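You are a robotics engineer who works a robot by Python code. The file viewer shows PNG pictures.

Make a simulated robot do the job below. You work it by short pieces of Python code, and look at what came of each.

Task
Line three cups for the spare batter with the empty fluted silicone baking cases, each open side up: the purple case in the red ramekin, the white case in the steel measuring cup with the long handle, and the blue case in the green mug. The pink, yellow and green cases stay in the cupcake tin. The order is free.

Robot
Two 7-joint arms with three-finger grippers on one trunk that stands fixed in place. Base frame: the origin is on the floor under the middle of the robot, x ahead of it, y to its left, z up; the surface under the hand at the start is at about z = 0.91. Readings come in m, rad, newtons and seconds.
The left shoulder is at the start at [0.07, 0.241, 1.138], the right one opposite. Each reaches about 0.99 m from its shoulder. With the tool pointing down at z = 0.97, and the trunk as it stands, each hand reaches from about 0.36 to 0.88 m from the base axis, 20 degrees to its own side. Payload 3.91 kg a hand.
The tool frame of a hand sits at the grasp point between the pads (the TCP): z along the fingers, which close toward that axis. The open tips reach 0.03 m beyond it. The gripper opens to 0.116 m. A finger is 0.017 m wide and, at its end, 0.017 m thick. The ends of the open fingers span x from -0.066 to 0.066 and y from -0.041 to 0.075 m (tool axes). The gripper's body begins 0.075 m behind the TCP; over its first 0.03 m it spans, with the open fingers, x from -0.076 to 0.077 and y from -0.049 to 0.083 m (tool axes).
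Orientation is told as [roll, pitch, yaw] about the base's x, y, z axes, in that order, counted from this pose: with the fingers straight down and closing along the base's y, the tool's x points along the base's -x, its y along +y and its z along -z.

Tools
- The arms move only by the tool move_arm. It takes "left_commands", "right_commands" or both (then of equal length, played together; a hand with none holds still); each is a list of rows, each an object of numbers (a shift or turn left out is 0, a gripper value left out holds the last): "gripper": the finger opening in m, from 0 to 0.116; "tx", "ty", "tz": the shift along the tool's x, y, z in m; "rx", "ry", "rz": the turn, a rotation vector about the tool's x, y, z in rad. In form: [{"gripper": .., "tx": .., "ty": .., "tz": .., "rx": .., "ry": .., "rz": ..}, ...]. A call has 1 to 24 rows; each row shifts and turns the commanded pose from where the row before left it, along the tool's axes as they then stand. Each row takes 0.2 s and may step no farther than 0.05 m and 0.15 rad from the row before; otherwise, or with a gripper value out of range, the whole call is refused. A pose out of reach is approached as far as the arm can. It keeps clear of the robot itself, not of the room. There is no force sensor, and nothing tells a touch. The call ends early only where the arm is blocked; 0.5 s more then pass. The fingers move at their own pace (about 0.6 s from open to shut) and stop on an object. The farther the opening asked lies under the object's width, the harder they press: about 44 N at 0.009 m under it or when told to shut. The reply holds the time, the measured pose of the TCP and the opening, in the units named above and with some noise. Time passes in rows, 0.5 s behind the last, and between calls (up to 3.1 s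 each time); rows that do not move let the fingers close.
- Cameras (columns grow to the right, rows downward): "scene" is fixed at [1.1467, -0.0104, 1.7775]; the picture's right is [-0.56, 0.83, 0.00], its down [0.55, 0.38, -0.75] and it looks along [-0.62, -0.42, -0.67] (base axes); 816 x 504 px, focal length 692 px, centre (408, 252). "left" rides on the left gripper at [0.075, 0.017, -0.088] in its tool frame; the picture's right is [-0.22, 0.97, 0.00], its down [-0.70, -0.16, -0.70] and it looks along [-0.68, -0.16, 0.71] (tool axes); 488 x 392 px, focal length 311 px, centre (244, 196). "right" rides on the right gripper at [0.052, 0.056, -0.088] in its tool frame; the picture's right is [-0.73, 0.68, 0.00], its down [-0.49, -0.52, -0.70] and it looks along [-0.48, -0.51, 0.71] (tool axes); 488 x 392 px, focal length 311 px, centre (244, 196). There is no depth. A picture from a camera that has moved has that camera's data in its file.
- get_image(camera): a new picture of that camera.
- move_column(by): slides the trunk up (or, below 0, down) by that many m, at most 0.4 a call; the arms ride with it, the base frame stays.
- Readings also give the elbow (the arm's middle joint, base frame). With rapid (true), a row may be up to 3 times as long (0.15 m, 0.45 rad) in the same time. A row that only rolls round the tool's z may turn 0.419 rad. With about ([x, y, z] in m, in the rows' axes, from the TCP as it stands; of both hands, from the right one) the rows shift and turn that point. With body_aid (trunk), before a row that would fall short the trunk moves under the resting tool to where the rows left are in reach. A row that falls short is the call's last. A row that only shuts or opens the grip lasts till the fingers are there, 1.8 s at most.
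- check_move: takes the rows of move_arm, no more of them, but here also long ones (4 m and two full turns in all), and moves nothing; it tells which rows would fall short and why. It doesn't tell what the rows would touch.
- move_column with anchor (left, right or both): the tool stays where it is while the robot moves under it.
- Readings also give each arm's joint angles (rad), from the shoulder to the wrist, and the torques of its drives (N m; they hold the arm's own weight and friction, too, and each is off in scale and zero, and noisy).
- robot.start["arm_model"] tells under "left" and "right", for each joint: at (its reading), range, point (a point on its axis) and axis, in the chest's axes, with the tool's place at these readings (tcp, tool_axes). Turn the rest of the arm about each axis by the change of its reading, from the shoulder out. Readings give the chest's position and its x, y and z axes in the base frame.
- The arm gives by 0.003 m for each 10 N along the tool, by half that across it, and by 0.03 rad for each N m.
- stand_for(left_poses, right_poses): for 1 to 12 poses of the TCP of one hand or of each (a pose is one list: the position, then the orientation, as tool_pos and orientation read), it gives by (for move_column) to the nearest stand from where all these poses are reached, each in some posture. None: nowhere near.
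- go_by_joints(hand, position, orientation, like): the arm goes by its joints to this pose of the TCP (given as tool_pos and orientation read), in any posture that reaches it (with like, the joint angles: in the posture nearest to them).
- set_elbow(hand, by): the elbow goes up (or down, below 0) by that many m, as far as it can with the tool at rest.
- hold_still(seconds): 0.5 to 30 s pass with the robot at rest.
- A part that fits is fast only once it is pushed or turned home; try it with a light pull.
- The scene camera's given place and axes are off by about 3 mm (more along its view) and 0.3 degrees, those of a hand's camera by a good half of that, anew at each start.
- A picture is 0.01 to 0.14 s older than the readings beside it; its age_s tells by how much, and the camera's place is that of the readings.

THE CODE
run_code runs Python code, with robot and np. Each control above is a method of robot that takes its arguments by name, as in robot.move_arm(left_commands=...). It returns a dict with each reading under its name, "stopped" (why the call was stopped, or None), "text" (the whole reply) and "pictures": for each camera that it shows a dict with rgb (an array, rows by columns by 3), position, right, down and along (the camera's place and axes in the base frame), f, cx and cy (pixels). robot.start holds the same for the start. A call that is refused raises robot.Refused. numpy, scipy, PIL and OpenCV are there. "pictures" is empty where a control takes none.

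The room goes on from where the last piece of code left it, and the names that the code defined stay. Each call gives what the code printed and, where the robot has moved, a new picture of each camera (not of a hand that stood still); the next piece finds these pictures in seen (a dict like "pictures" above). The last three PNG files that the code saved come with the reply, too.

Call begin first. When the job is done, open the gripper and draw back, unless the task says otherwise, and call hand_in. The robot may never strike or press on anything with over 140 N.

Request:
begin()

```text
The code runs in /workdir/runs/start0.
time_s: 0.0
left_tool_pos: [0.6273, -0.01, 1.2584]
left_orientation: [0.003, -0.001, 0.0]
left_width: 0.1162
left_joint angles: [2.611, -0.143, 0.499, 0.995, 0.511, -1.969, 1.141]
left_joint torques: [22.03, 7.91, 1.24, -10.62, -0.1, 0.02, -0.06]
left_elbow: [0.2797, 0.1701, 1.4362]
right_tool_pos: [0.475, -0.5287, 1.2192]
right_orientation: [0.001, 0.0, 0.002]
right_width: 0.116
right_joint angles: [2.89, 0.0, -0.745, 1.581, 0.668, -1.642, -0.271]
right_joint torques: [10.87, -13.82, -2.95, -16.17, -0.04, -0.08, -0.2]
right_elbow: [0.185, -0.2598, 1.4869]
trunk travel left (down, up): [-0.675, 0.165]
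chest position: [0.0046, -0.0006, 1.1382]
chest axes: [[1.0, 0.0002, -0.0036], [-0.0002, 1.0, 0.0014], [0.0036, -0.0014, 1.0]]
at 0 s; pictures: scene, right, left
```

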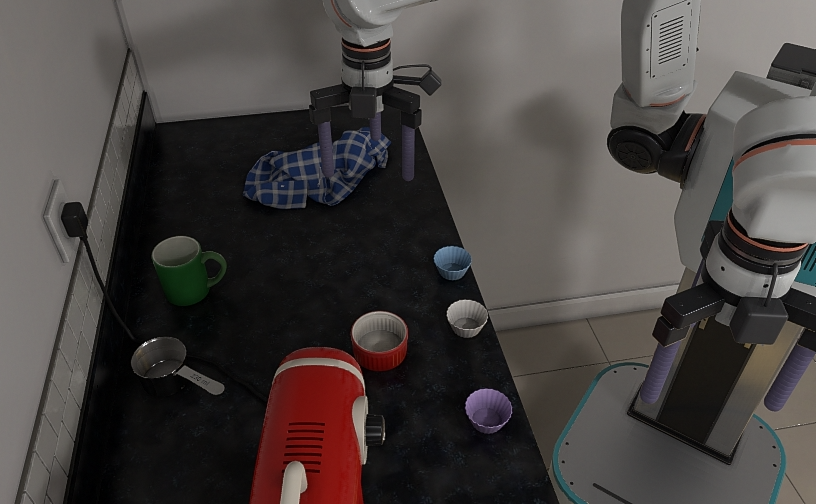

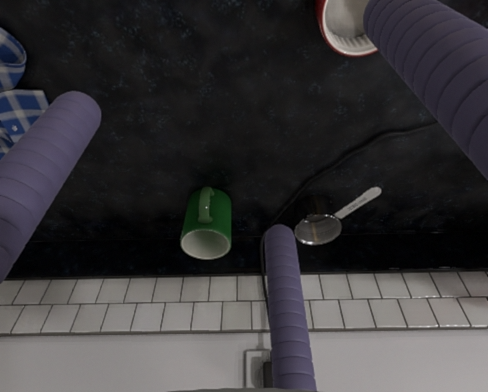

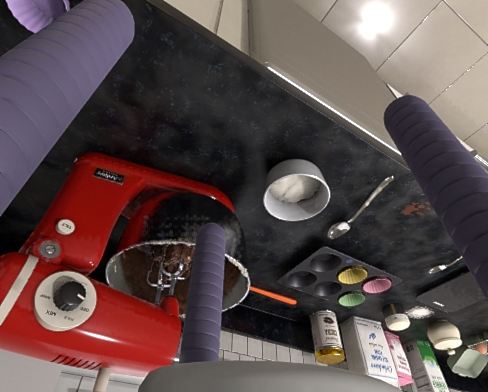

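```python
from PIL import Image
import cv2
print(robot.start.keys())
for k,v in robot.start.items():
    if k not in('pictures',): print(k, v)
P=robot.start['pictures']
for k,v in P.items():
    print(k,{a:b for a,b in v.items() if a!='rgb'})
def save(img,name,s=2,box=None):
    im=Image.fromarray(np.asarray(img).astype(np.uint8))
    if box: im=im.crop(box)
    im=im.resize((int(im.width*s),int(im.height*s)),Image.LANCZOS); im.save(name)
save(P['scene']['rgb'],'a.png',4,(330,220,560,460))
save(P['scene']['rgb'],'b.png',4,(100,210,330,420))
save(P['right']['rgb'],'c.png',2)
```

```text
dict_keys(['stopped', 'text', 'time_s', 'left_tool_pos', 'left_orientation', 'left_width', 'left_joint angles', 'left_joint torques', 'left_elbow', 'right_tool_pos', 'right_orientation', 'right_width', 'right_joint angles', 'right_joint torques', 'right_elbow', 'trunk travel left (down, up)', 'chest position', 'chest axes', 'pictures', 'arm_model'])
stopped None
text time_s: 0.0
left_tool_pos: [0.6273, -0.01, 1.2584]
left_orientation: [0.003, -0.001, 0.0]
left_width: 0.1162
left_joint angles: [2.611, -0.143, 0.499, 0.995, 0.511, -1.969, 1.141]
left_joint torques: [22.03, 7.91, 1.24, -10.62, -0.1, 0.02, -0.06]
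left_elbow: [0.2797, 0.1701, 1.4362]
right_tool_pos: [0.475, -0.5287, 1.2192]
right_orientation: [0.001, 0.0, 0.002]
right_width: 0.116
right_joint angles: [2.89, 0.0, -0.745, 1.581, 0.668, -1.642, -0.271]
right_joint torques: [10.87, -13.82, -2.95, -16.17, -0.04, -0.08, -0.2]
right_elbow: [0.185, -0.2598, 1.4869]
trunk travel left (down, up): [-0.675, 0.165]
chest position: [0.0046, -0.0006, 1.1382]
chest axes: [[1.0, 0.0002, -0.0036], [-0.0002, 1.0, 0.0014], [0.0036, -0.0014, 1.0]]
time_s 0.0
left_tool_pos [0.6273, -0.01, 1.2584]
left_orientation [0.003, -0.001, 0.0]
left_width 0.1162
left_joint angles [2.611, -0.143, 0.499, 0.995, 0.511, -1.969, 1.141]
left_joint torques [22.03, 7.91, 1.24, -10.62, -0.1, 0.02, -0.06]
left_elbow [0.2797, 0.1701, 1.4362]
right_tool_pos [0.475, -0.5287, 1.2192]
right_orientation [0.001, 0.0, 0.002]
right_width 0.116
right_joint angles [2.89, 0.0, -0.745, 1.581, 0.668, -1.642, -0.271]
right_joint torques [10.87, -13.82, -2.95, -16.17, -0.04, -0.08, -0.2]
right_elbow [0.185, -0.2598, 1.4869]
trunk travel left (down, up) [-0.675, 0.165]
chest position [0.0046, -0.0006, 1.1382]
chest axes [[1.0, 0.0002, -0.0036], [-0.0002, 1.0, 0.0014], [0.0036, -0.0014, 1.0]]
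arm_model {'left': {'at': [2.61119, -0.14382, 0.49847, 0.99431, 0.51068, -1.96908, 1.14092], 'range': [[-1.15192, 2.96706], [-0.40143, 2.56563], [-2.56563, 2.56563], [0.03491, 2.51327], [-2.86234, 2.86234], [-2.86234, 2.86234], [-3.00197, 3.00197]], 'point': [[0.0659, 0.1667, 0.0004], [0.0659, 0.2426, 0.0003], [0.1212, 0.2268, 0.0953], [0.2736, 0.1746, 0.3007], [0.384, 0.1199, 0.3388], [0.617, -0.006, 0.3513], [0.6174, -0.0061, 0.2963]], 'axis': [[0.0, -1.0, 0.0014], [-0.8644, 0.0007, 0.5028], [-0.4976, 0.1422, -0.8557], [0.4766, 0.869, -0.1328], [-0.8788, 0.4748, -0.0471], [-0.7903, -0.3601, 0.4958], [-0.0064, 0.0018, 1.0]], 'slides': [False, False, False, False, False, False, False], 'tcp': [0.6184, -0.0064, 0.1263], 'tool_axes': [[-1.0, -0.0002, -0.0064], [-0.0002, 1.0, -0.0018], [0.0064, -0.0018, -1.0]]}, 'right': {'at': [2.88974, 0.00052, -0.74543, 1.58057, 0.66794, -1.64288, -0.27105], 'range': [[-1.15192, 2.96706], [-0.40143, 2.56563], [-2.56563, 2.56563], [0.03491, 2.51327], [-2.86234, 2.86234], [-2.86234, 2.86234], [-3.00197, 3.00197]], 'point': [[0.0659, -0.1634, 0.0008], [0.0659, -0.2393, 0.001], [0.0932, -0.2393, 0.1086], [0.18, -0.2611, 0.3539], [0.2768, -0.346, 0.3617], [0.4649, -0.5258, 0.3115], [0.4653, -0.526, 0.2565]], 'axis': [[0.0, -1.0, 0.0014], [0.9693, -0.0004, -0.2457], [0.2457, 0.0008, 0.9693], [0.6576, 0.7346, -0.1673], [0.7098, -0.6785, -0.1893], [-0.2275, -0.8357, -0.4999], [0.0073, -0.0023, -1.0]], 'slides': [False, False, False, False, False, False, False], 'tcp': [0.4666, -0.5264, 0.0865], 'tool_axes': [[-1.0, -0.0009, -0.0073], [-0.0009, 1.0, -0.0023], [0.0073, -0.0023, -1.0]]}}
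scene {'position': array([ 1.1467, -0.0104,  1.7775]), 'right': array([-0.5644,  0.8255,  0.    ]), 'down': array([ 0.5493,  0.3756, -0.7465]), 'along': array([-0.6162, -0.4213, -0.6654]), 'f': 692.4, 'cx': 408.0, 'cy': 252.0, 'age_s': 0.085}
right {'position': array([ 0.423 , -0.4723,  1.3073]), 'right': array([0.7314, 0.6819, 0.0012]), 'down': array([ 0.4866, -0.5232,  0.6997]), 'along': array([ 0.4778, -0.5111, -0.7145]), 'f': 311.4, 'cx': 244.0, 'cy': 196.0, 'age_s': 0.028}
left {'position': array([0.5532, 0.0066, 1.3491]), 'right': array([2.234e-01, 9.747e-01, 5.000e-04]), 'down': array([ 0.697 , -0.1601,  0.6989]), 'along': array([ 0.6814, -0.1558, -0.7152]), 'f': 311.4, 'cx': 244.0, 'cy': 196.0, 'age_s': 0.016}
at 0 s; pictures: a.png, b.png, c.png
```

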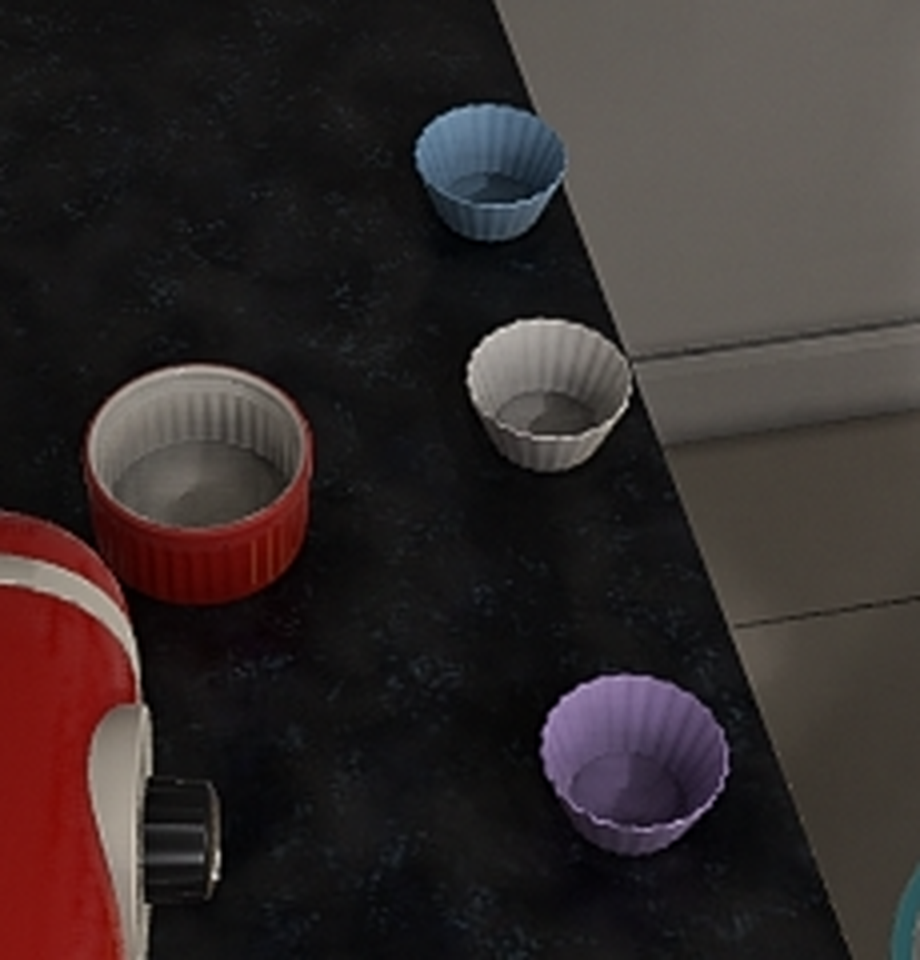

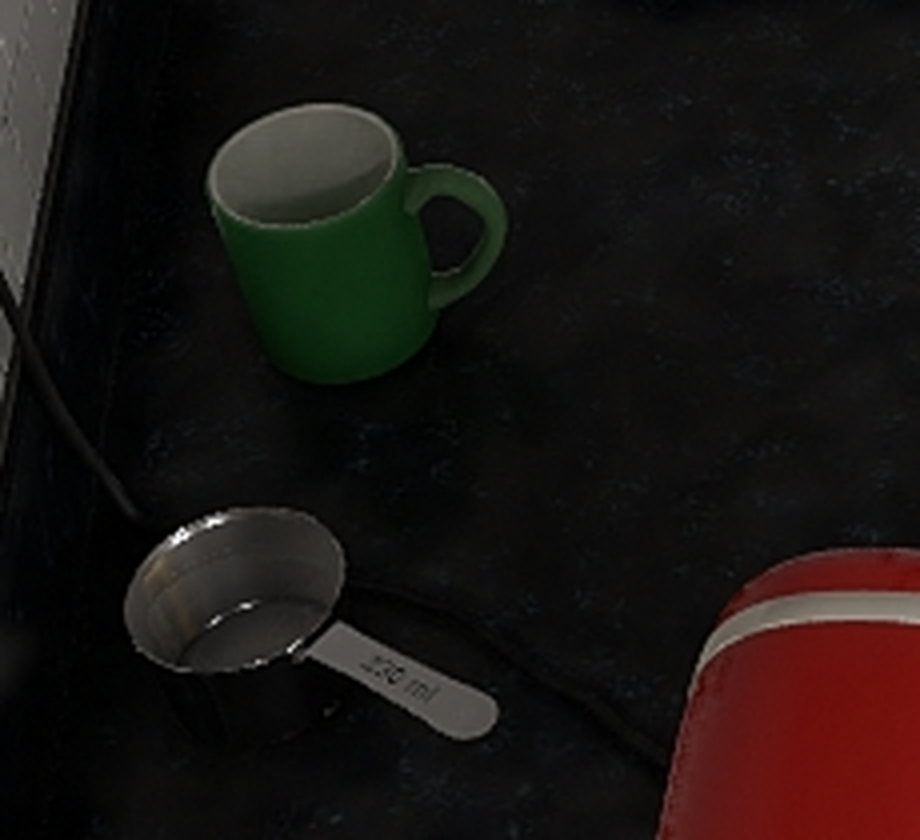

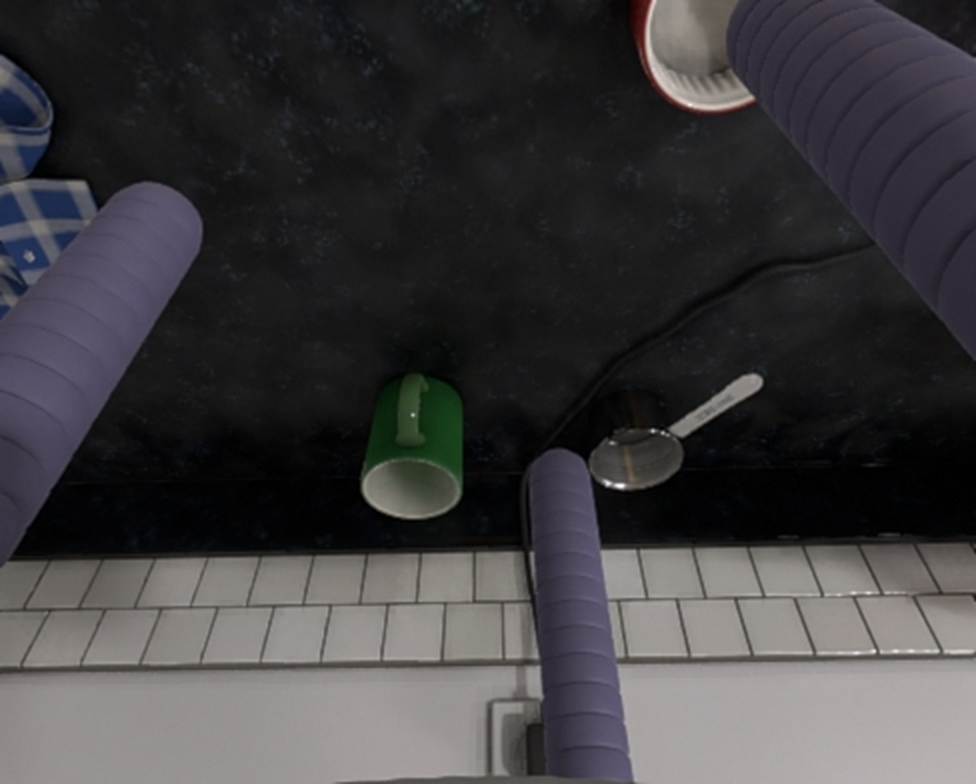

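```python
from scipy.optimize import least_squares
from scipy.spatial.transform import Rotation as Rot
def ray(c,u,v):
    d=np.array(c['along'])+np.array(c['right'])*(u-c['cx'])/c['f']+np.array(c['down'])*(v-c['cy'])/c['f']
    return np.array(c['position']),d/np.linalg.norm(d)
def onz(c,u,v,z):
    o,d=ray(c,u,v); return o+d*(z-o[2])/d[2]
def proj(c,p):
    p=np.atleast_2d(p)-np.array(c['position'])
    z=p@np.array(c['along'])
    return np.stack([c['cx']+c['f']*(p@np.array(c['right']))/z,c['cy']+c['f']*(p@np.array(c['down']))/z],-1)
def tri(obs):
    A=np.zeros((3,3));b=np.zeros(3)
    for c,u,v in obs:
        o,d=ray(c,u,v);M=np.eye(3)-np.outer(d,d);A+=M;b+=M@o
    p=np.linalg.solve(A,b)
    return p,[np.round(proj(c,p)[0]-[u,v],1) for c,u,v in obs]
S=P['scene'];R0=P['right'];L0=P['left']
def A(u,v): return (330+u/4-0.5,220+v/4-0.5)
def B(u,v): return (100+u/4-0.5,210+v/4-0.5)
print('mug',tri([(S,*B(305,165)),(R0,206,244)]))
print('meas',tri([(S,*B(236,590)),(R0,318,229)]))
print('handle tip',tri([(S,*B(493,725)),(R0,381,189)]))
def circfit(c,pts,z):
    q=np.array([onz(c,u,v,z)[:2] for u,v in pts])
    r=least_squares(lambda x:np.linalg.norm(q-x[:2],axis=1)-x[2],[*q.mean(0),0.03]);return np.round(r.x,4),np.round(r.fun,4)
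for z in (0.94,0.945):
  print('blue',circfit(S,[A(415,158),A(490,103),A(567,160),A(492,208)],z))
  print('white',circfit(S,[A(467,380),A(548,318),A(632,382),A(550,439)],z))
  print('purple',circfit(S,[A(541,748),A(630,674),A(730,755),A(640,830)],z))
print('ram',circfit(S,[A(84,447),A(198,363),A(313,445),A(198,533)],0.96))
print('mug',circfit(S,[B(207,180),B(310,103),B(402,150),B(295,229)],1.005))
print('meas',circfit(S,[B(124,610),B(245,507),B(346,570),B(215,672)],0.965))
for u,v in [(420,130),(490,310),(555,500)]: print('edge',onz(S,u,v,0.91))
for u,v in [(157,125),(120,290),(80,480)]: print('back',onz(S,u,v,0.91))
```

```text
mug (array([ 0.65386529, -0.81214124,  1.00865401]), [array([1.9, 2.5]), array([-1.6,  2.8])])
meas (array([ 0.80342633, -0.6947504 ,  0.96463476]), [array([2.5, 2.2]), array([-1.3,  2.6])])
handle tip (array([ 0.79356386, -0.5691592 ,  0.96728962]), [array([2.4, 1.5]), array([-1.3,  2.4])])
blue (array([ 0.3398, -0.4657,  0.0347]), array([-0.0005,  0.0004, -0.0005,  0.0005]))
white (array([ 0.4429, -0.3738,  0.0341]), array([-0.0001,  0.    , -0.    ,  0.0001]))
purple (array([ 0.5847, -0.2533,  0.0341]), array([ 0.0001, -0.0001,  0.0001, -0.0001]))
blue (array([ 0.3446, -0.463 ,  0.0345]), array([-0.0005,  0.0004, -0.0005,  0.0005]))
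white (array([ 0.4471, -0.3717,  0.0339]), array([-0.    ,  0.    , -0.    ,  0.0001]))
purple (array([ 0.588 , -0.2518,  0.0339]), array([ 0.0001, -0.0001,  0.0001, -0.0001]))
ram (array([ 0.5692, -0.4603,  0.0448]), array([ 0.0002, -0.0002,  0.0002, -0.0002]))
mug (array([ 0.6485, -0.8238,  0.0401]), array([-0.0004,  0.0003, -0.0003,  0.0004]))
meas (array([ 0.8018, -0.7023,  0.0404]), array([ 0., -0.,  0., -0.]))
edge [-0.02775005 -0.77927595  0.91      ]
edge [ 0.38753283 -0.35847458  0.91      ]
edge [ 0.64515993 -0.11410809  0.91      ]
back [ 0.3056668 -1.306277   0.91     ]
back [ 0.71527124 -0.92417476  0.91      ]
back [ 0.98680076 -0.66603207  0.91      ]
at 0 s; pictures: none, as the robot has not moved
```

```python
R00=np.diag([-1.,1,-1])
def o2R(o): return Rot.from_euler('xyz',o).as_matrix()@R00
def R2o(R): return Rot.from_matrix(R@R00.T).as_euler('xyz')
last=robot.start
def pose(h='right',r=None):
    r=r or last
    return np.array(r[h+'_tool_pos']),o2R(r[h+'_orientation'])
def rows_to(p0,Ra,p1,Rb,step=0.04,rstep=0.12,n=None):
    rv=Rot.from_matrix(Ra.T@Rb).as_rotvec()
    if n is None: n=max(1,int(np.ceil(np.linalg.norm(p1-p0)/step)),int(np.ceil(np.linalg.norm(rv)/rstep)))
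    rows=[];R=Ra.copy();dR=Rot.from_rotvec(rv/n).as_matrix()
    for i in range(n):
        t=R.T@((p1-p0)/n)
        rows.append(dict(tx=float(t[0]),ty=float(t[1]),tz=float(t[2]),rx=float(rv[0]/n),ry=float(rv[1]/n),rz=float(rv[2]/n)))
        R=R@dR
    return rows
def tiltR(yaw,tilt=0,az=0):
    # tool z leans toward azimuth az by tilt (deg)
    a=np.radians(az);ax=np.array([np.sin(a),-np.cos(a),0])
    return Rot.from_rotvec(ax*np.radians(tilt)).as_matrix()@o2R([0,0,np.radians(yaw)])
print(tiltR(0,20,0)[:,2])
print('knob',tri([(S,383,430),(L0,70,295)]))
p0,Ra=pose()
for nm,p,az in (('mug',[0.651,-0.818,1.0],-45),('meas',[0.802,-0.698,0.97],-32)):
  for t in (0,10,15,20,25,30,35):
    Rb=tiltR(0,t,az)
    r=robot.stand_for(right_poses=[list(p)+list(R2o(Rb))])
    print(nm,t,r['text'])
r=robot.check_move(right_commands=rows_to(p0,Ra,np.array([0.651,-0.818,1.0]),tiltR(0),n=1));print(r['text'])
r=robot.check_move(right_commands=rows_to(p0,Ra,np.array([0.802,-0.698,0.97]),tiltR(0),n=1));print(r['text'])
```

```text
[ 0.34202014  0.         -0.93969262]
knob (array([ 0.82767583, -0.25898236,  1.17524233]), [array([0.2, 0.5]), array([-0.5,  0.2])])
mug 0 by: None
mug 10 by: None
mug 15 by: None
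mug 20 by: None
mug 25 by: 0.1
mug 30 by: 0.0
mug 35 by: 0.0
meas 0 by: None
meas 10 by: None
meas 15 by: None
meas 20 by: None
meas 25 by: None
meas 30 by: None
meas 35 by: None
right hand would fall short: row 1 (row 1: the arm is stretched; short by 0.081 m and 0.0 rad; no clear posture reaches the last pose from here; it does with the tool turned by [-0.367, -0.367, 0.0] rad about the base axes; with body_aid the robot looks for a place from which the rows are in reach)
right hand would fall short: row 1 (row 1: the arm is stretched; short by 0.135 m and 0.0 rad; no clear posture reaches the last pose from here; with body_aid the robot looks for a place from which the rows are in reach)
at 0 s; pictures: scene
```

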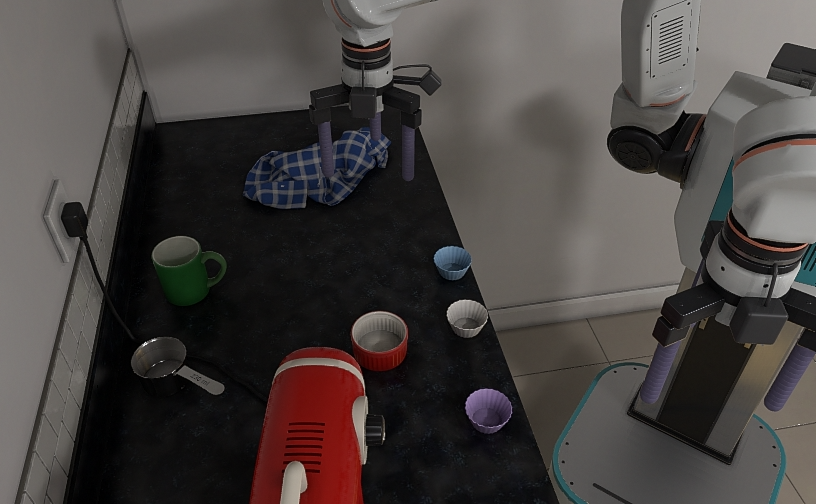

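```python
import time
cmd={'right':pose('right'),'left':pose('left')}
hist=[]
def show(r,h='right'):
    print('t',r['time_s'],'pos',r[h+'_tool_pos'],'ori',r[h+'_orientation'],'w',r[h+'_width'],'stopped',r['stopped'],'elbow',r[h+'_elbow'],'chestz',r['chest position'][2])
def run(rows,h='right',**kw):
    global last
    for i in range(0,len(rows),24):
        r=robot.move_arm(**{h+'_commands':rows[i:i+24]},**kw); last=r
        if r['stopped']: print('STOP',r['text']); break
    hist.append(r); return r
def go(p,R=None,h='right',step=0.04,rstep=0.12,grip=None,n=None,quiet=False):
    p0,Ra=pose(h)
    if R is None: R=cmd[h][1]
    p=np.array(p,float)
    rows=rows_to(p0,Ra,p,R,step,rstep,n)
    if grip is not None: rows[0]['gripper']=grip
    r=run(rows,h); cmd[h]=(p,R)
    if not quiet:
        show(r,h); pp,RR=pose(h); print('  err mm',np.round((pp-p)*1000,1),'rot',np.round(Rot.from_matrix(RR@R.T).as_rotvec(),3))
    return r
def grip(w,h='right'):
    r=run([dict(gripper=w)],h); show(r,h); return r
r=go([0.56,-0.28,1.2],tiltR(0))
r=go([0.58,-0.26,1.05],tiltR(0))
print(r['pictures'].keys())
```

```text
t 2.6 pos [0.5613, -0.2806, 1.2013] ori [0.003, 0.0, 0.002] w 0.116 stopped None elbow [0.186, -0.1556, 1.4771] chestz 1.137
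  err mm [ 1.3 -0.6  1.3] rot [0.003 0.    0.002]
t 3.9 pos [0.5792, -0.2597, 1.0487] ori [-0.006, 0.004, -0.009] w 0.116 stopped None elbow [0.2378, -0.1678, 1.462] chestz 1.1379
  err mm [-0.8  0.3 -1.3] rot [-0.006  0.004 -0.009]
dict_keys([])
at 4 s; pictures: scene, right
```

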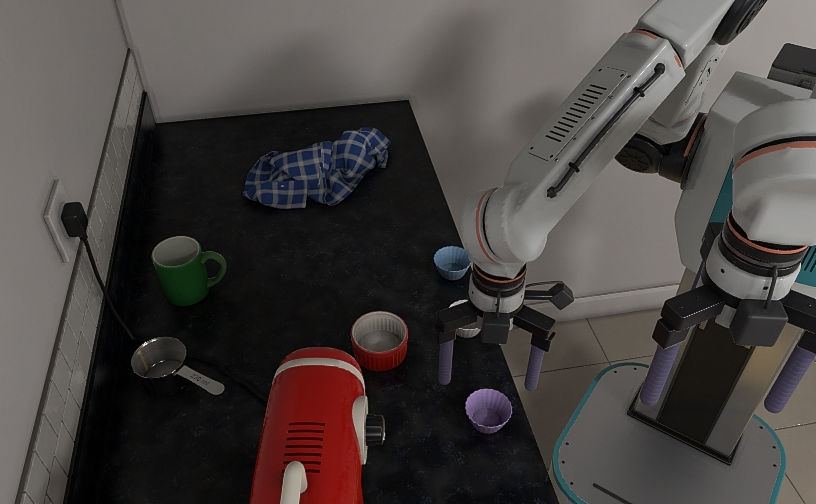

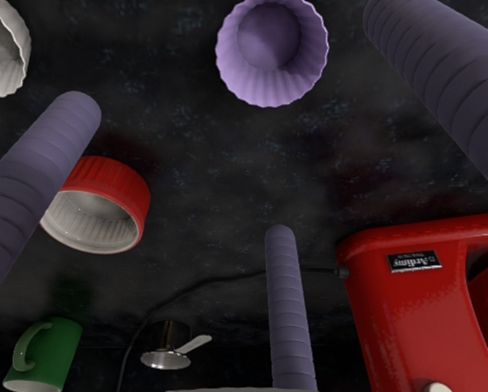

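```python
V1=seen['right'];S1=seen['scene']
r=go([0.57,-0.235,1.0],tiltR(0))
V2=robot.get_image(camera='right')['pictures']['right']
save(V1['rgb'],'a.png',6,(200,0,350,120))
save(V2['rgb'],'b.png',2)
print({a:b for a,b in V1.items() if a!='rgb'});print({a:b for a,b in V2.items() if a!='rgb'})
```

```text
t 5.4 pos [0.5703, -0.2363, 1.0008] ori [0.001, -0.007, 0.0] w 0.116 stopped None elbow [0.2488, -0.1693, 1.4526] chestz 1.1377
  err mm [ 0.3 -1.3  0.8] rot [ 0.001 -0.007  0.   ]
{'position': array([ 0.5277, -0.2021,  1.1375]), 'right': array([ 0.7374,  0.6754, -0.0079]), 'down': array([ 0.4856, -0.522 ,  0.7012]), 'along': array([ 0.4695, -0.5209, -0.713 ]), 'f': 311.4, 'cx': 244.0, 'cy': 196.0, 'age_s': 0.039}
{'position': array([ 0.5159, -0.1796,  1.0889]), 'right': array([0.7321, 0.6812, 0.0052]), 'down': array([ 0.4827, -0.5241,  0.7017]), 'along': array([ 0.4807, -0.5112, -0.7125]), 'f': 311.4, 'cx': 244.0, 'cy': 196.0, 'age_s': 0.034}
at 5 s; pictures: scene, right, a.png, b.png
```

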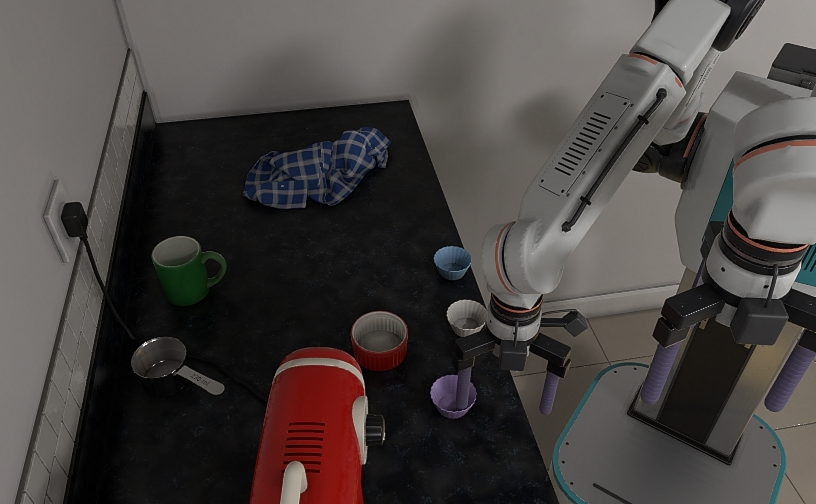

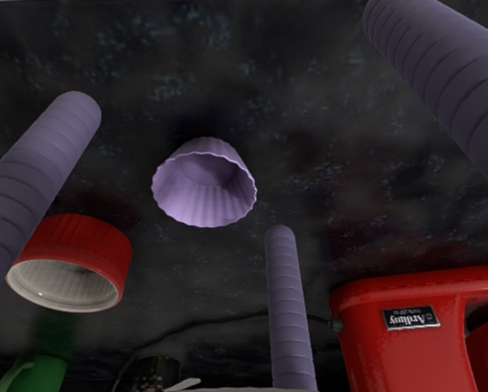

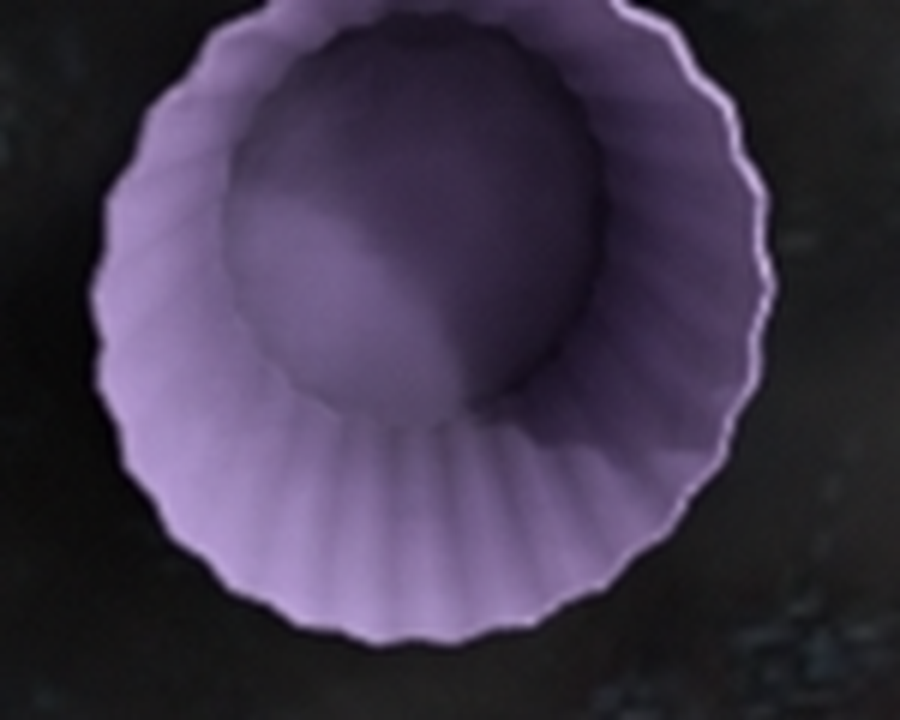

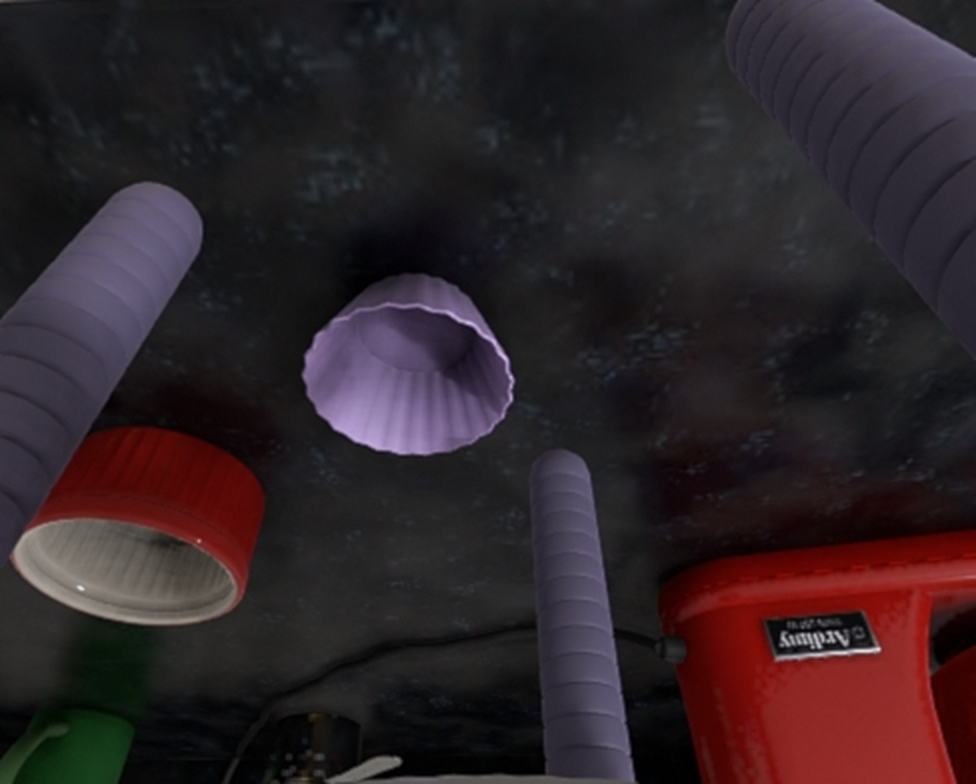

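```python
S2=seen['scene'];V2b=seen['right']
def C(box,s): return lambda u,v:(box[0]+(u+0.5)/s-0.5,box[1]+(v+0.5)/s-0.5)
f1=C((200,0),6);f2=C((0,0),2)
pts1=[f1(*p) for p in [(90,295),(125,465),(225,585),(415,645),(605,588),(725,462),(776,285),(738,105),(675,28),(150,107),(212,38)]]
for z in(0.935,0.94,0.945,0.95):
    print(z,'V1',circfit(V1,pts1,z)[0],'S',circfit(S,[A(541,748),A(630,674),A(730,755),A(640,830)],z)[0])
fl=[f1(*p) for p in [(222,220),(420,430),(607,200),(430,12),(285,375),(560,60)]]
print('floor',circfit(V1,fl,0.912))
pts2=[f2(*p) for p in [(303,372),(330,425),(410,455),(490,430),(515,380),(480,328),(410,303),(340,318)]]
for z in(0.935,0.94,0.945,0.95): print(z,'V2',circfit(V2,pts2,z)[0])
save(S2['rgb'],'a.png',6,(400,330,580,450))
save(S1['rgb'],'b.png',6,(400,330,580,450))
p,R=pose()
for a in (90,210,330):
    q=p+R@np.array([0.0665*np.cos(np.radians(a)),0.0665*np.sin(np.radians(a)),0.03]);print(q,proj(S2,q),proj(V2,q))
```

```text
0.935 V1 [ 0.5897 -0.2466  0.0357] S [ 0.5813 -0.2547  0.0343]
0.94 V1 [ 0.5882 -0.2455  0.0348] S [ 0.5847 -0.2533  0.0341]
0.945 V1 [ 0.5867 -0.2444  0.0339] S [ 0.588  -0.2518  0.0339]
0.95 V1 [ 0.5851 -0.2433  0.0331] S [ 0.5914 -0.2504  0.0337]
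floor (array([ 0.5875, -0.2449,  0.0219]), array([ 0.0001,  0.0004, -0.0006, -0.0002, -0.0003,  0.0006]))
0.935 V2 [ 0.5982 -0.3068  0.0359]
0.94 V2 [ 0.5955 -0.3026  0.0347]
0.945 V2 [ 0.5929 -0.2985  0.0335]
0.95 V2 [ 0.5902 -0.2944  0.0324]
[ 0.57050953 -0.16977003  0.97086725] [[547.82087668 415.03406078]] [[380.18654656  13.8284233 ]]
[ 0.62809951 -0.26951998  0.97117063] [[464.52087135 409.61813167]] [[278.35461632 227.64274372]]
[ 0.51292095 -0.26951998  0.97036437] [[504.03678593 356.89579831]] [[ 89.37431107 105.50140059]]
at 5 s; pictures: a.png, b.png
```

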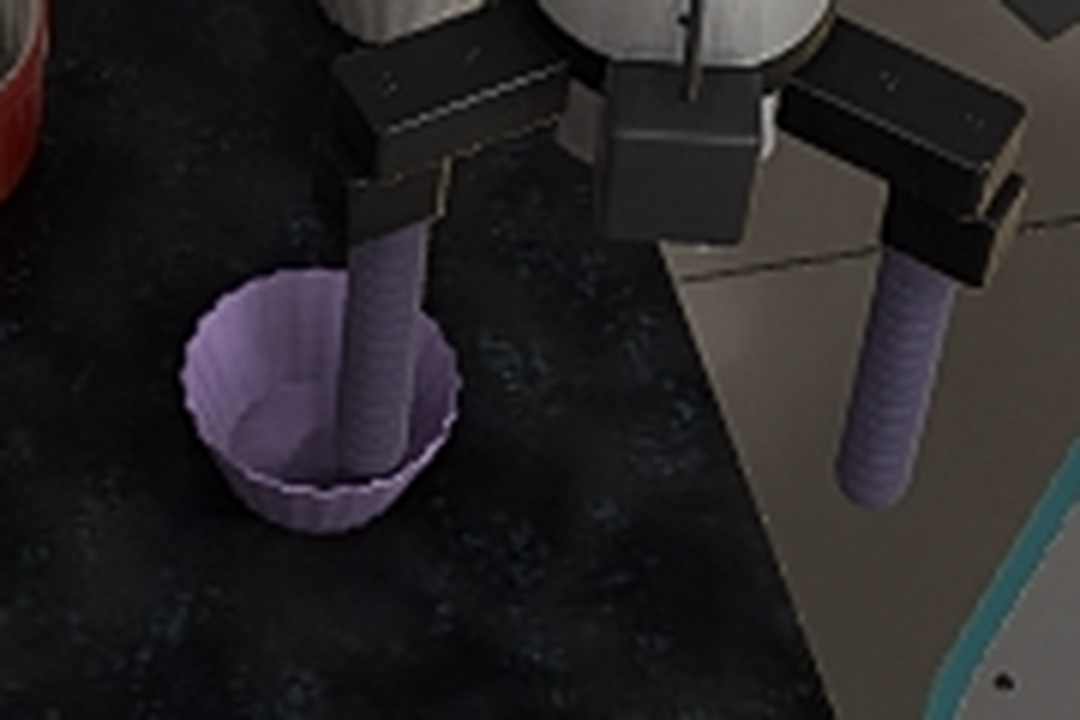

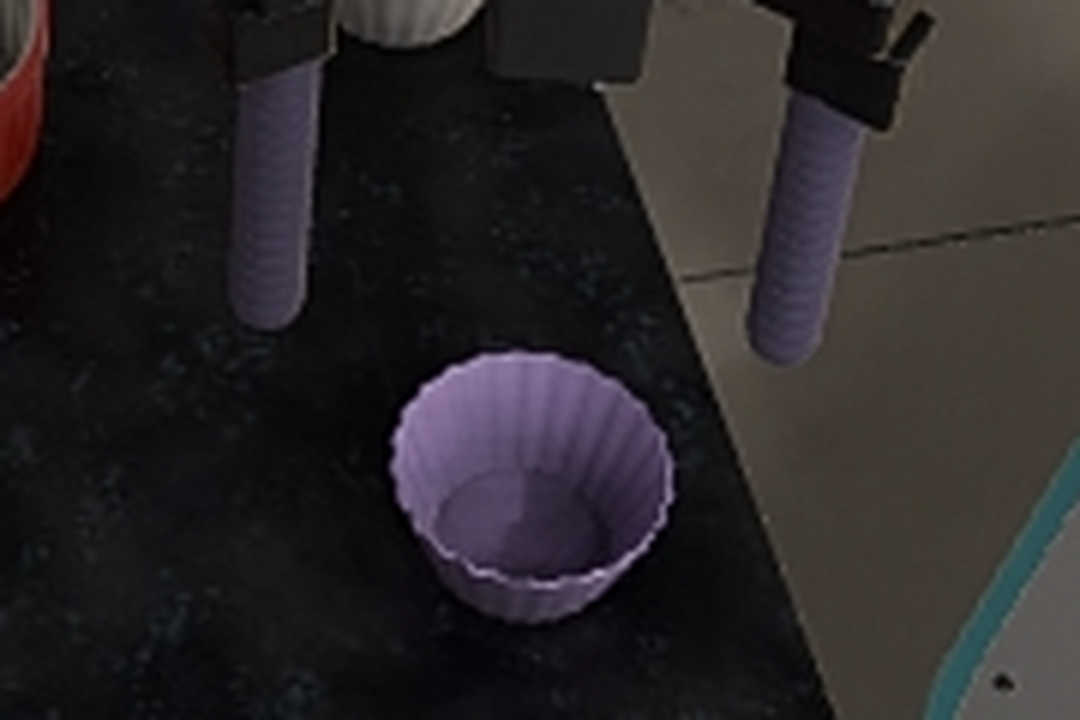

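```python
r=grip(0.004)
r=go([0.593,-0.299,1.0],tiltR(0))
V3=robot.get_image(camera='right')['pictures']['right']
save(V3['rgb'],'a.png',4,(130,20,360,260))
def overlay(c,circles,name,s=4,box=None,pts=()):
    im=Image.fromarray(np.asarray(c['rgb']).astype(np.uint8))
    box=box or (0,0,im.width,im.height)
    im=im.crop(box);im=np.array(im.resize((im.width*s,im.height*s),Image.LANCZOS))
    t=np.linspace(0,2*np.pi,48,endpoint=False)
    for x,y,z,rr in circles:
        q=proj(c,np.stack([x+rr*np.cos(t),y+rr*np.sin(t),z+0*t],-1))
        for u,v in q: cv2.circle(im,(int(round((u-box[0]+0.5)*s-0.5)),int(round((v-box[1]+0.5)*s-0.5))),2,(255,255,0),-1)
    for p in pts:
        u,v=proj(c,np.array(p))[0]; cv2.circle(im,(int(round((u-box[0]+0.5)*s-0.5)),int(round((v-box[1]+0.5)*s-0.5))),3,(0,255,255),-1)
    Image.fromarray(im).save(name)
overlay(V3,[(0.593,-0.299,0.945,0.0338),(0.593,-0.299,0.912,0.022)],'a.png',4,(130,20,360,260))
```

```text
t 10.5 pos [0.5702, -0.2368, 1.0006] ori [0.003, -0.002, 0.008] w 0.0085 stopped None elbow [0.2539, -0.171, 1.4536] chestz 1.1377
t 11.5 pos [0.5928, -0.2975, 1.0014] ori [0.001, -0.002, 0.001] w 0.0085 stopped None elbow [0.2742, -0.2093, 1.446] chestz 1.1377
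  err mm [-0.2  1.5  1.4] rot [ 0.001 -0.002  0.001]
at 12 s; pictures: scene, right, a.png
```

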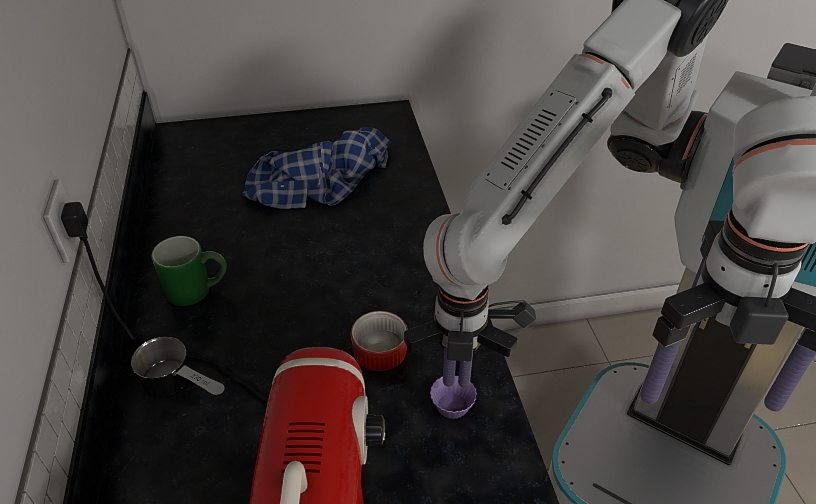

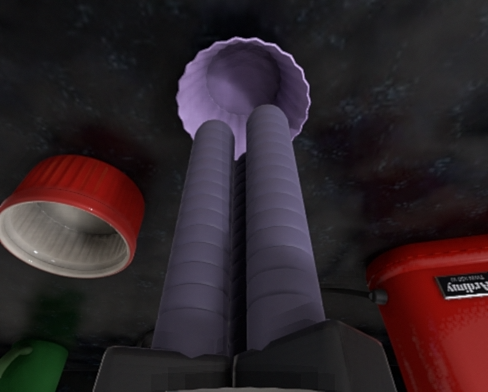

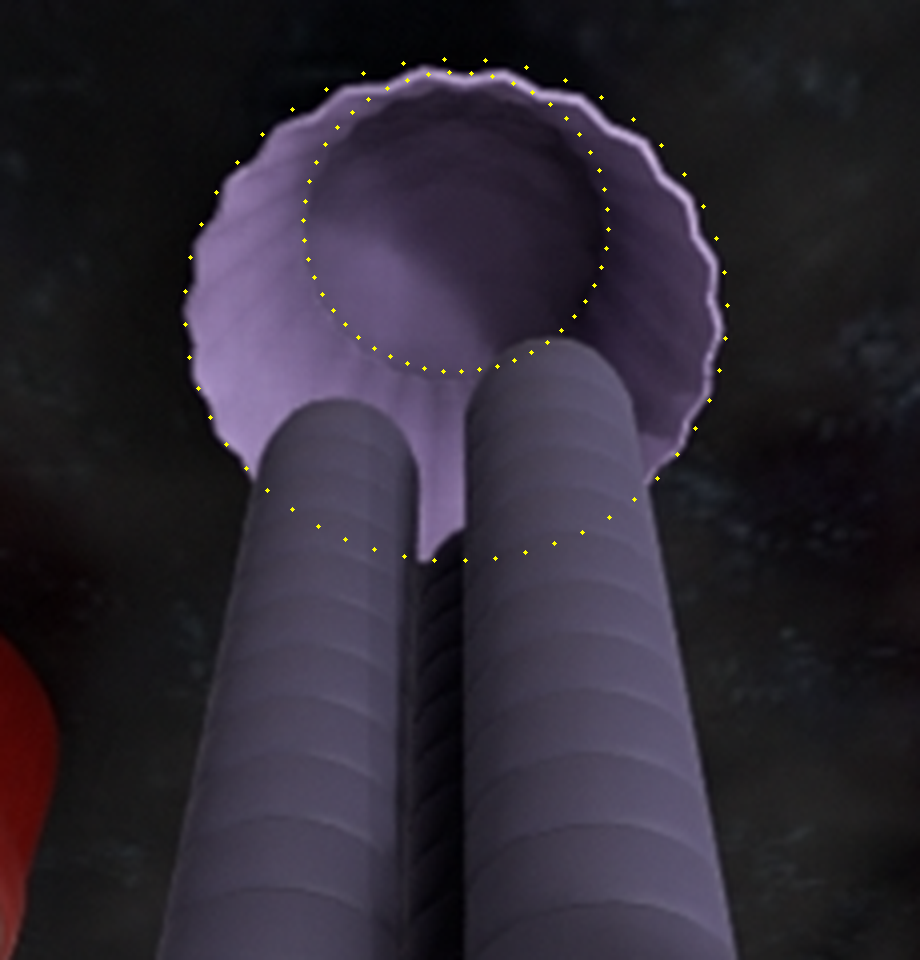

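```python
r=go([0.5935,-0.2995,0.965],tiltR(0),step=0.015)
r=go([0.5935,-0.2995,0.948],tiltR(0),step=0.008)
V4=robot.get_image(camera='right')['pictures']['right']
overlay(V4,[(0.593,-0.299,0.945,0.0338),(0.593,-0.299,0.912,0.022)],'a.png',4,(130,60,360,300))
overlay(V3,[(0.568,-0.454,0.96,0.0448),(0.568,-0.454,0.91,0.043)],'b.png',5,(0,130,170,300))
overlay(V1,[(0.568,-0.454,0.96,0.0448),(0.568,-0.454,0.91,0.043)],'c.png',6,(20,135,170,275))
```

```text
t 12.5 pos [0.5927, -0.2997, 0.9629] ori [0.001, -0.002, 0.001] w 0.0085 stopped None elbow [0.2908, -0.2108, 1.4338] chestz 1.1377
  err mm [-0.8 -0.2 -2.1] rot [ 0.001 -0.002  0.001]
t 13.3 pos [0.5939, -0.301, 0.9481] ori [0.001, -0.002, -0.001] w 0.0091 stopped None elbow [0.3022, -0.2131, 1.4277] chestz 1.1377
  err mm [ 0.4 -1.5  0.1] rot [ 0.001 -0.002 -0.001]
at 13 s; pictures: scene, right, a.png, b.png, c.png
```

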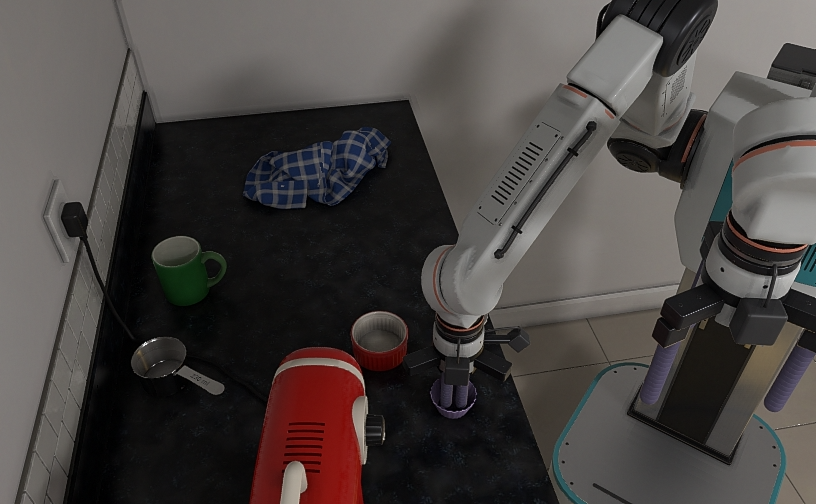

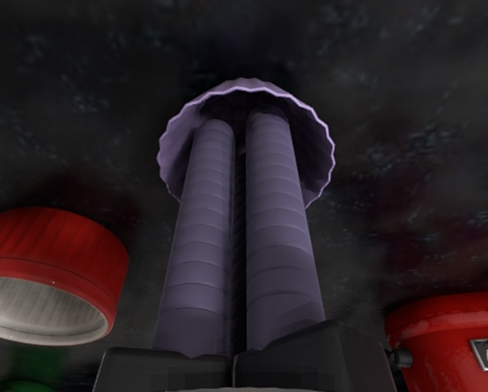

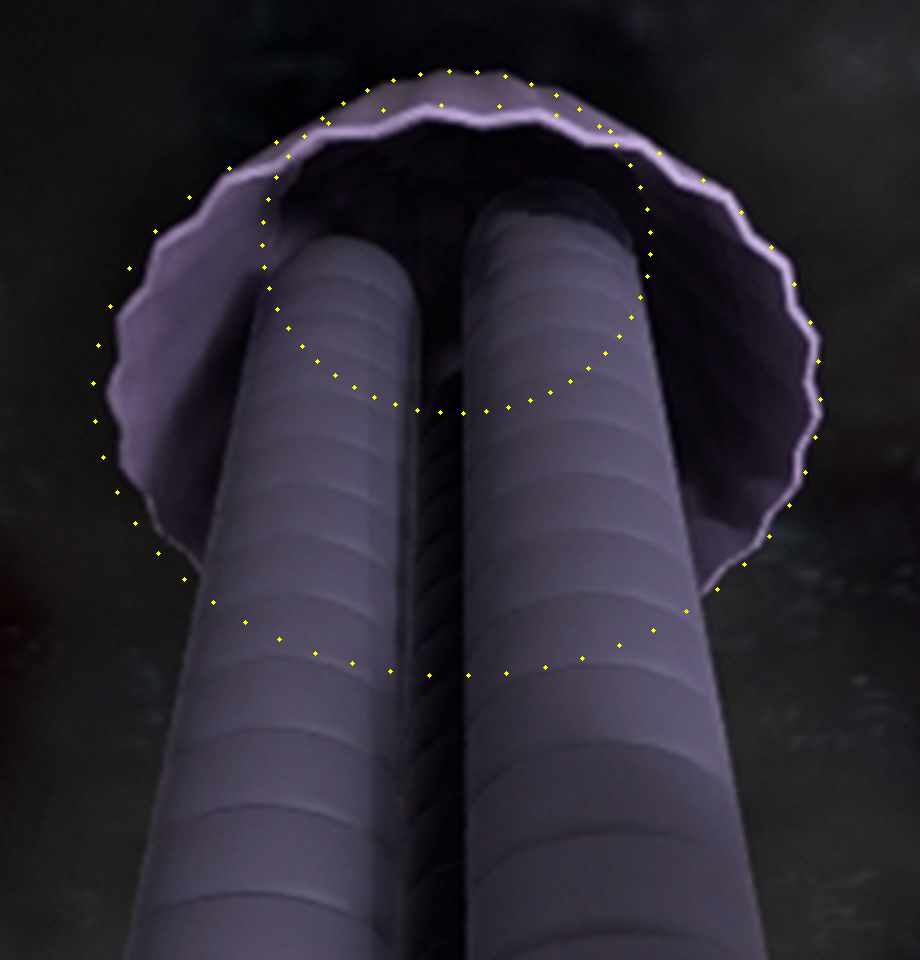

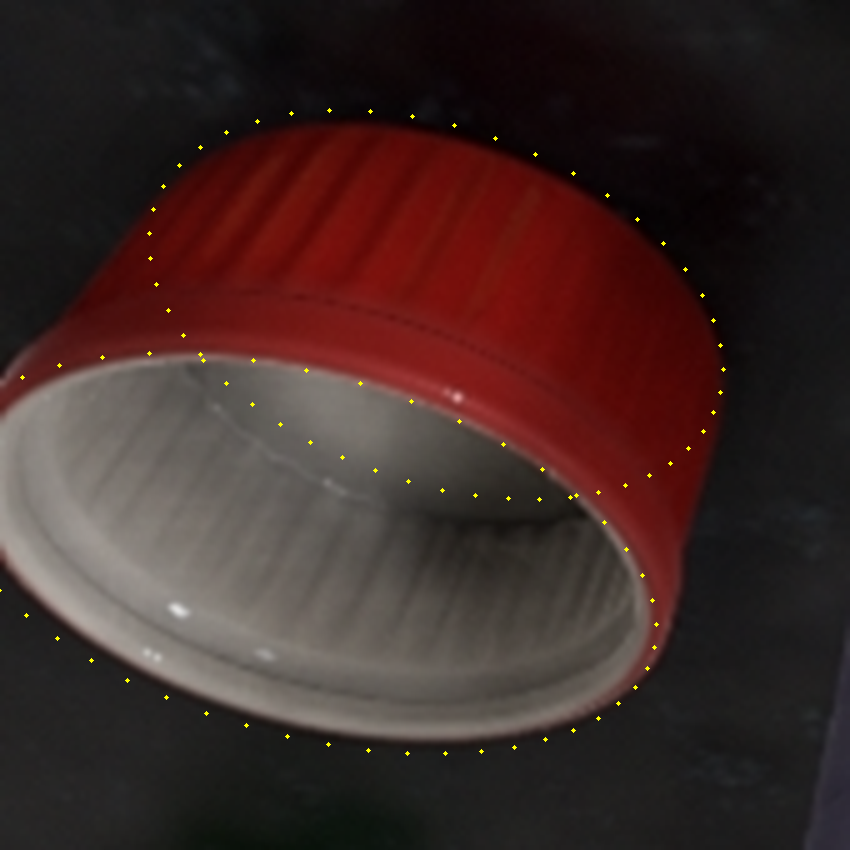

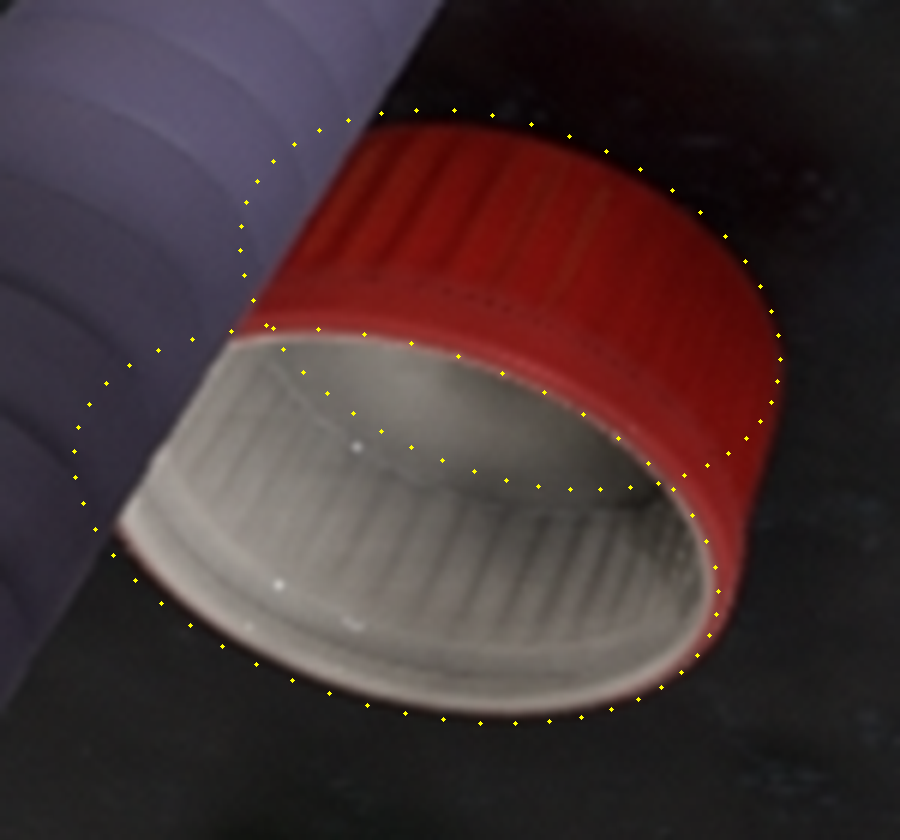

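```python
r=grip(0.021)
V5=robot.get_image(camera='right')['pictures']['right']
save(V5['rgb'],'a.png',4,(130,60,360,300))
```

```text
t 18.4 pos [0.5944, -0.3012, 0.9482] ori [-0.003, 0.007, -0.002] w 0.0161 stopped None elbow [0.3011, -0.2136, 1.425] chestz 1.1377
at 18 s; pictures: scene, right, a.png
```

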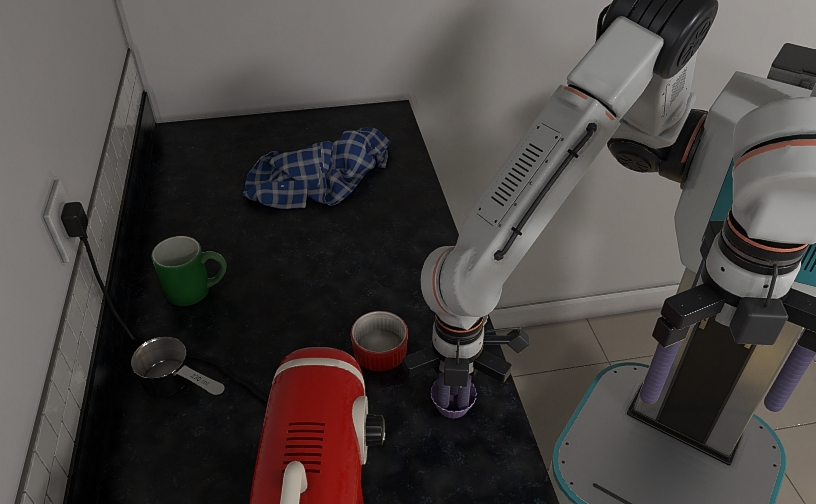

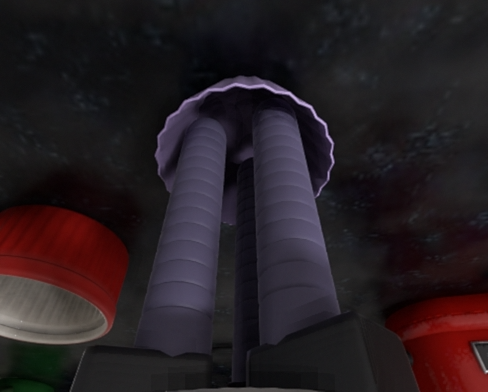

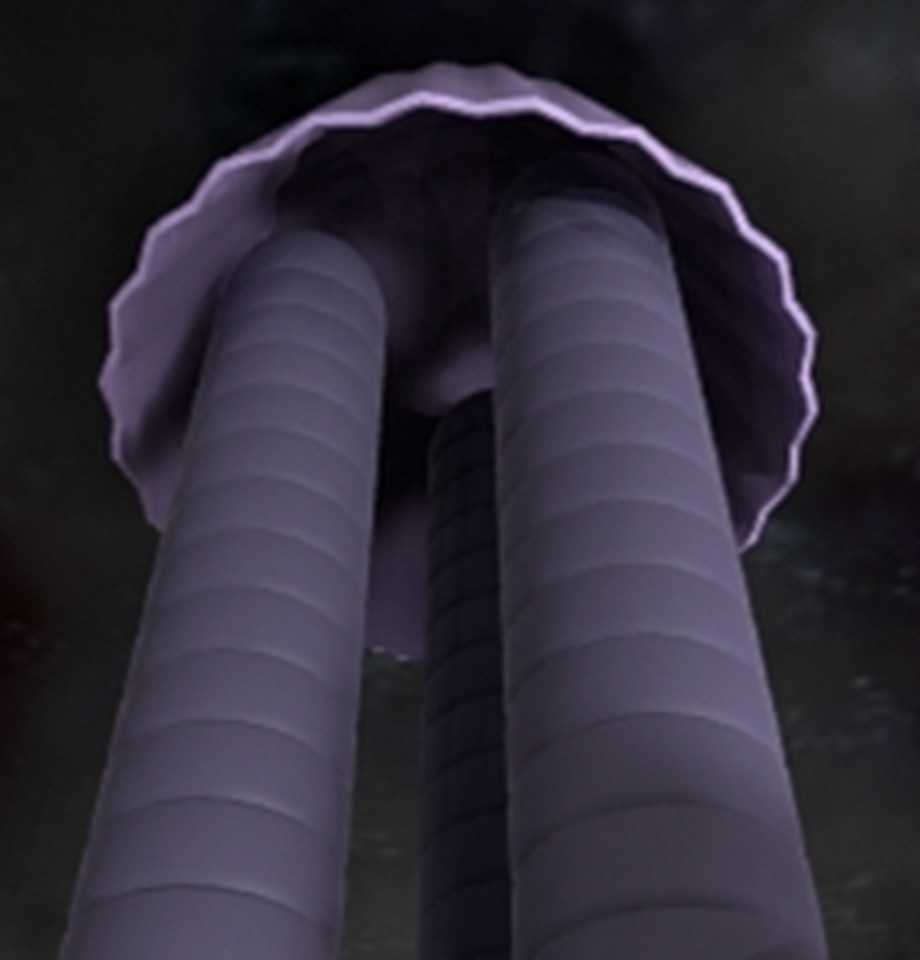

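```python
r=go([0.594,-0.301,0.98],tiltR(0),step=0.01)
V6=robot.get_image(camera='right')['pictures']['right']
save(V6['rgb'],'a.png',4,(130,60,360,300))
```

```text
t 19.6 pos [0.593, -0.2995, 0.9801] ori [-0.004, -0.005, 0.0] w 0.0161 stopped None elbow [0.2873, -0.2113, 1.4406] chestz 1.1377
  err mm [-1.   1.5  0.1] rot [-0.004 -0.005 -0.   ]
at 20 s; pictures: scene, right, a.png
```

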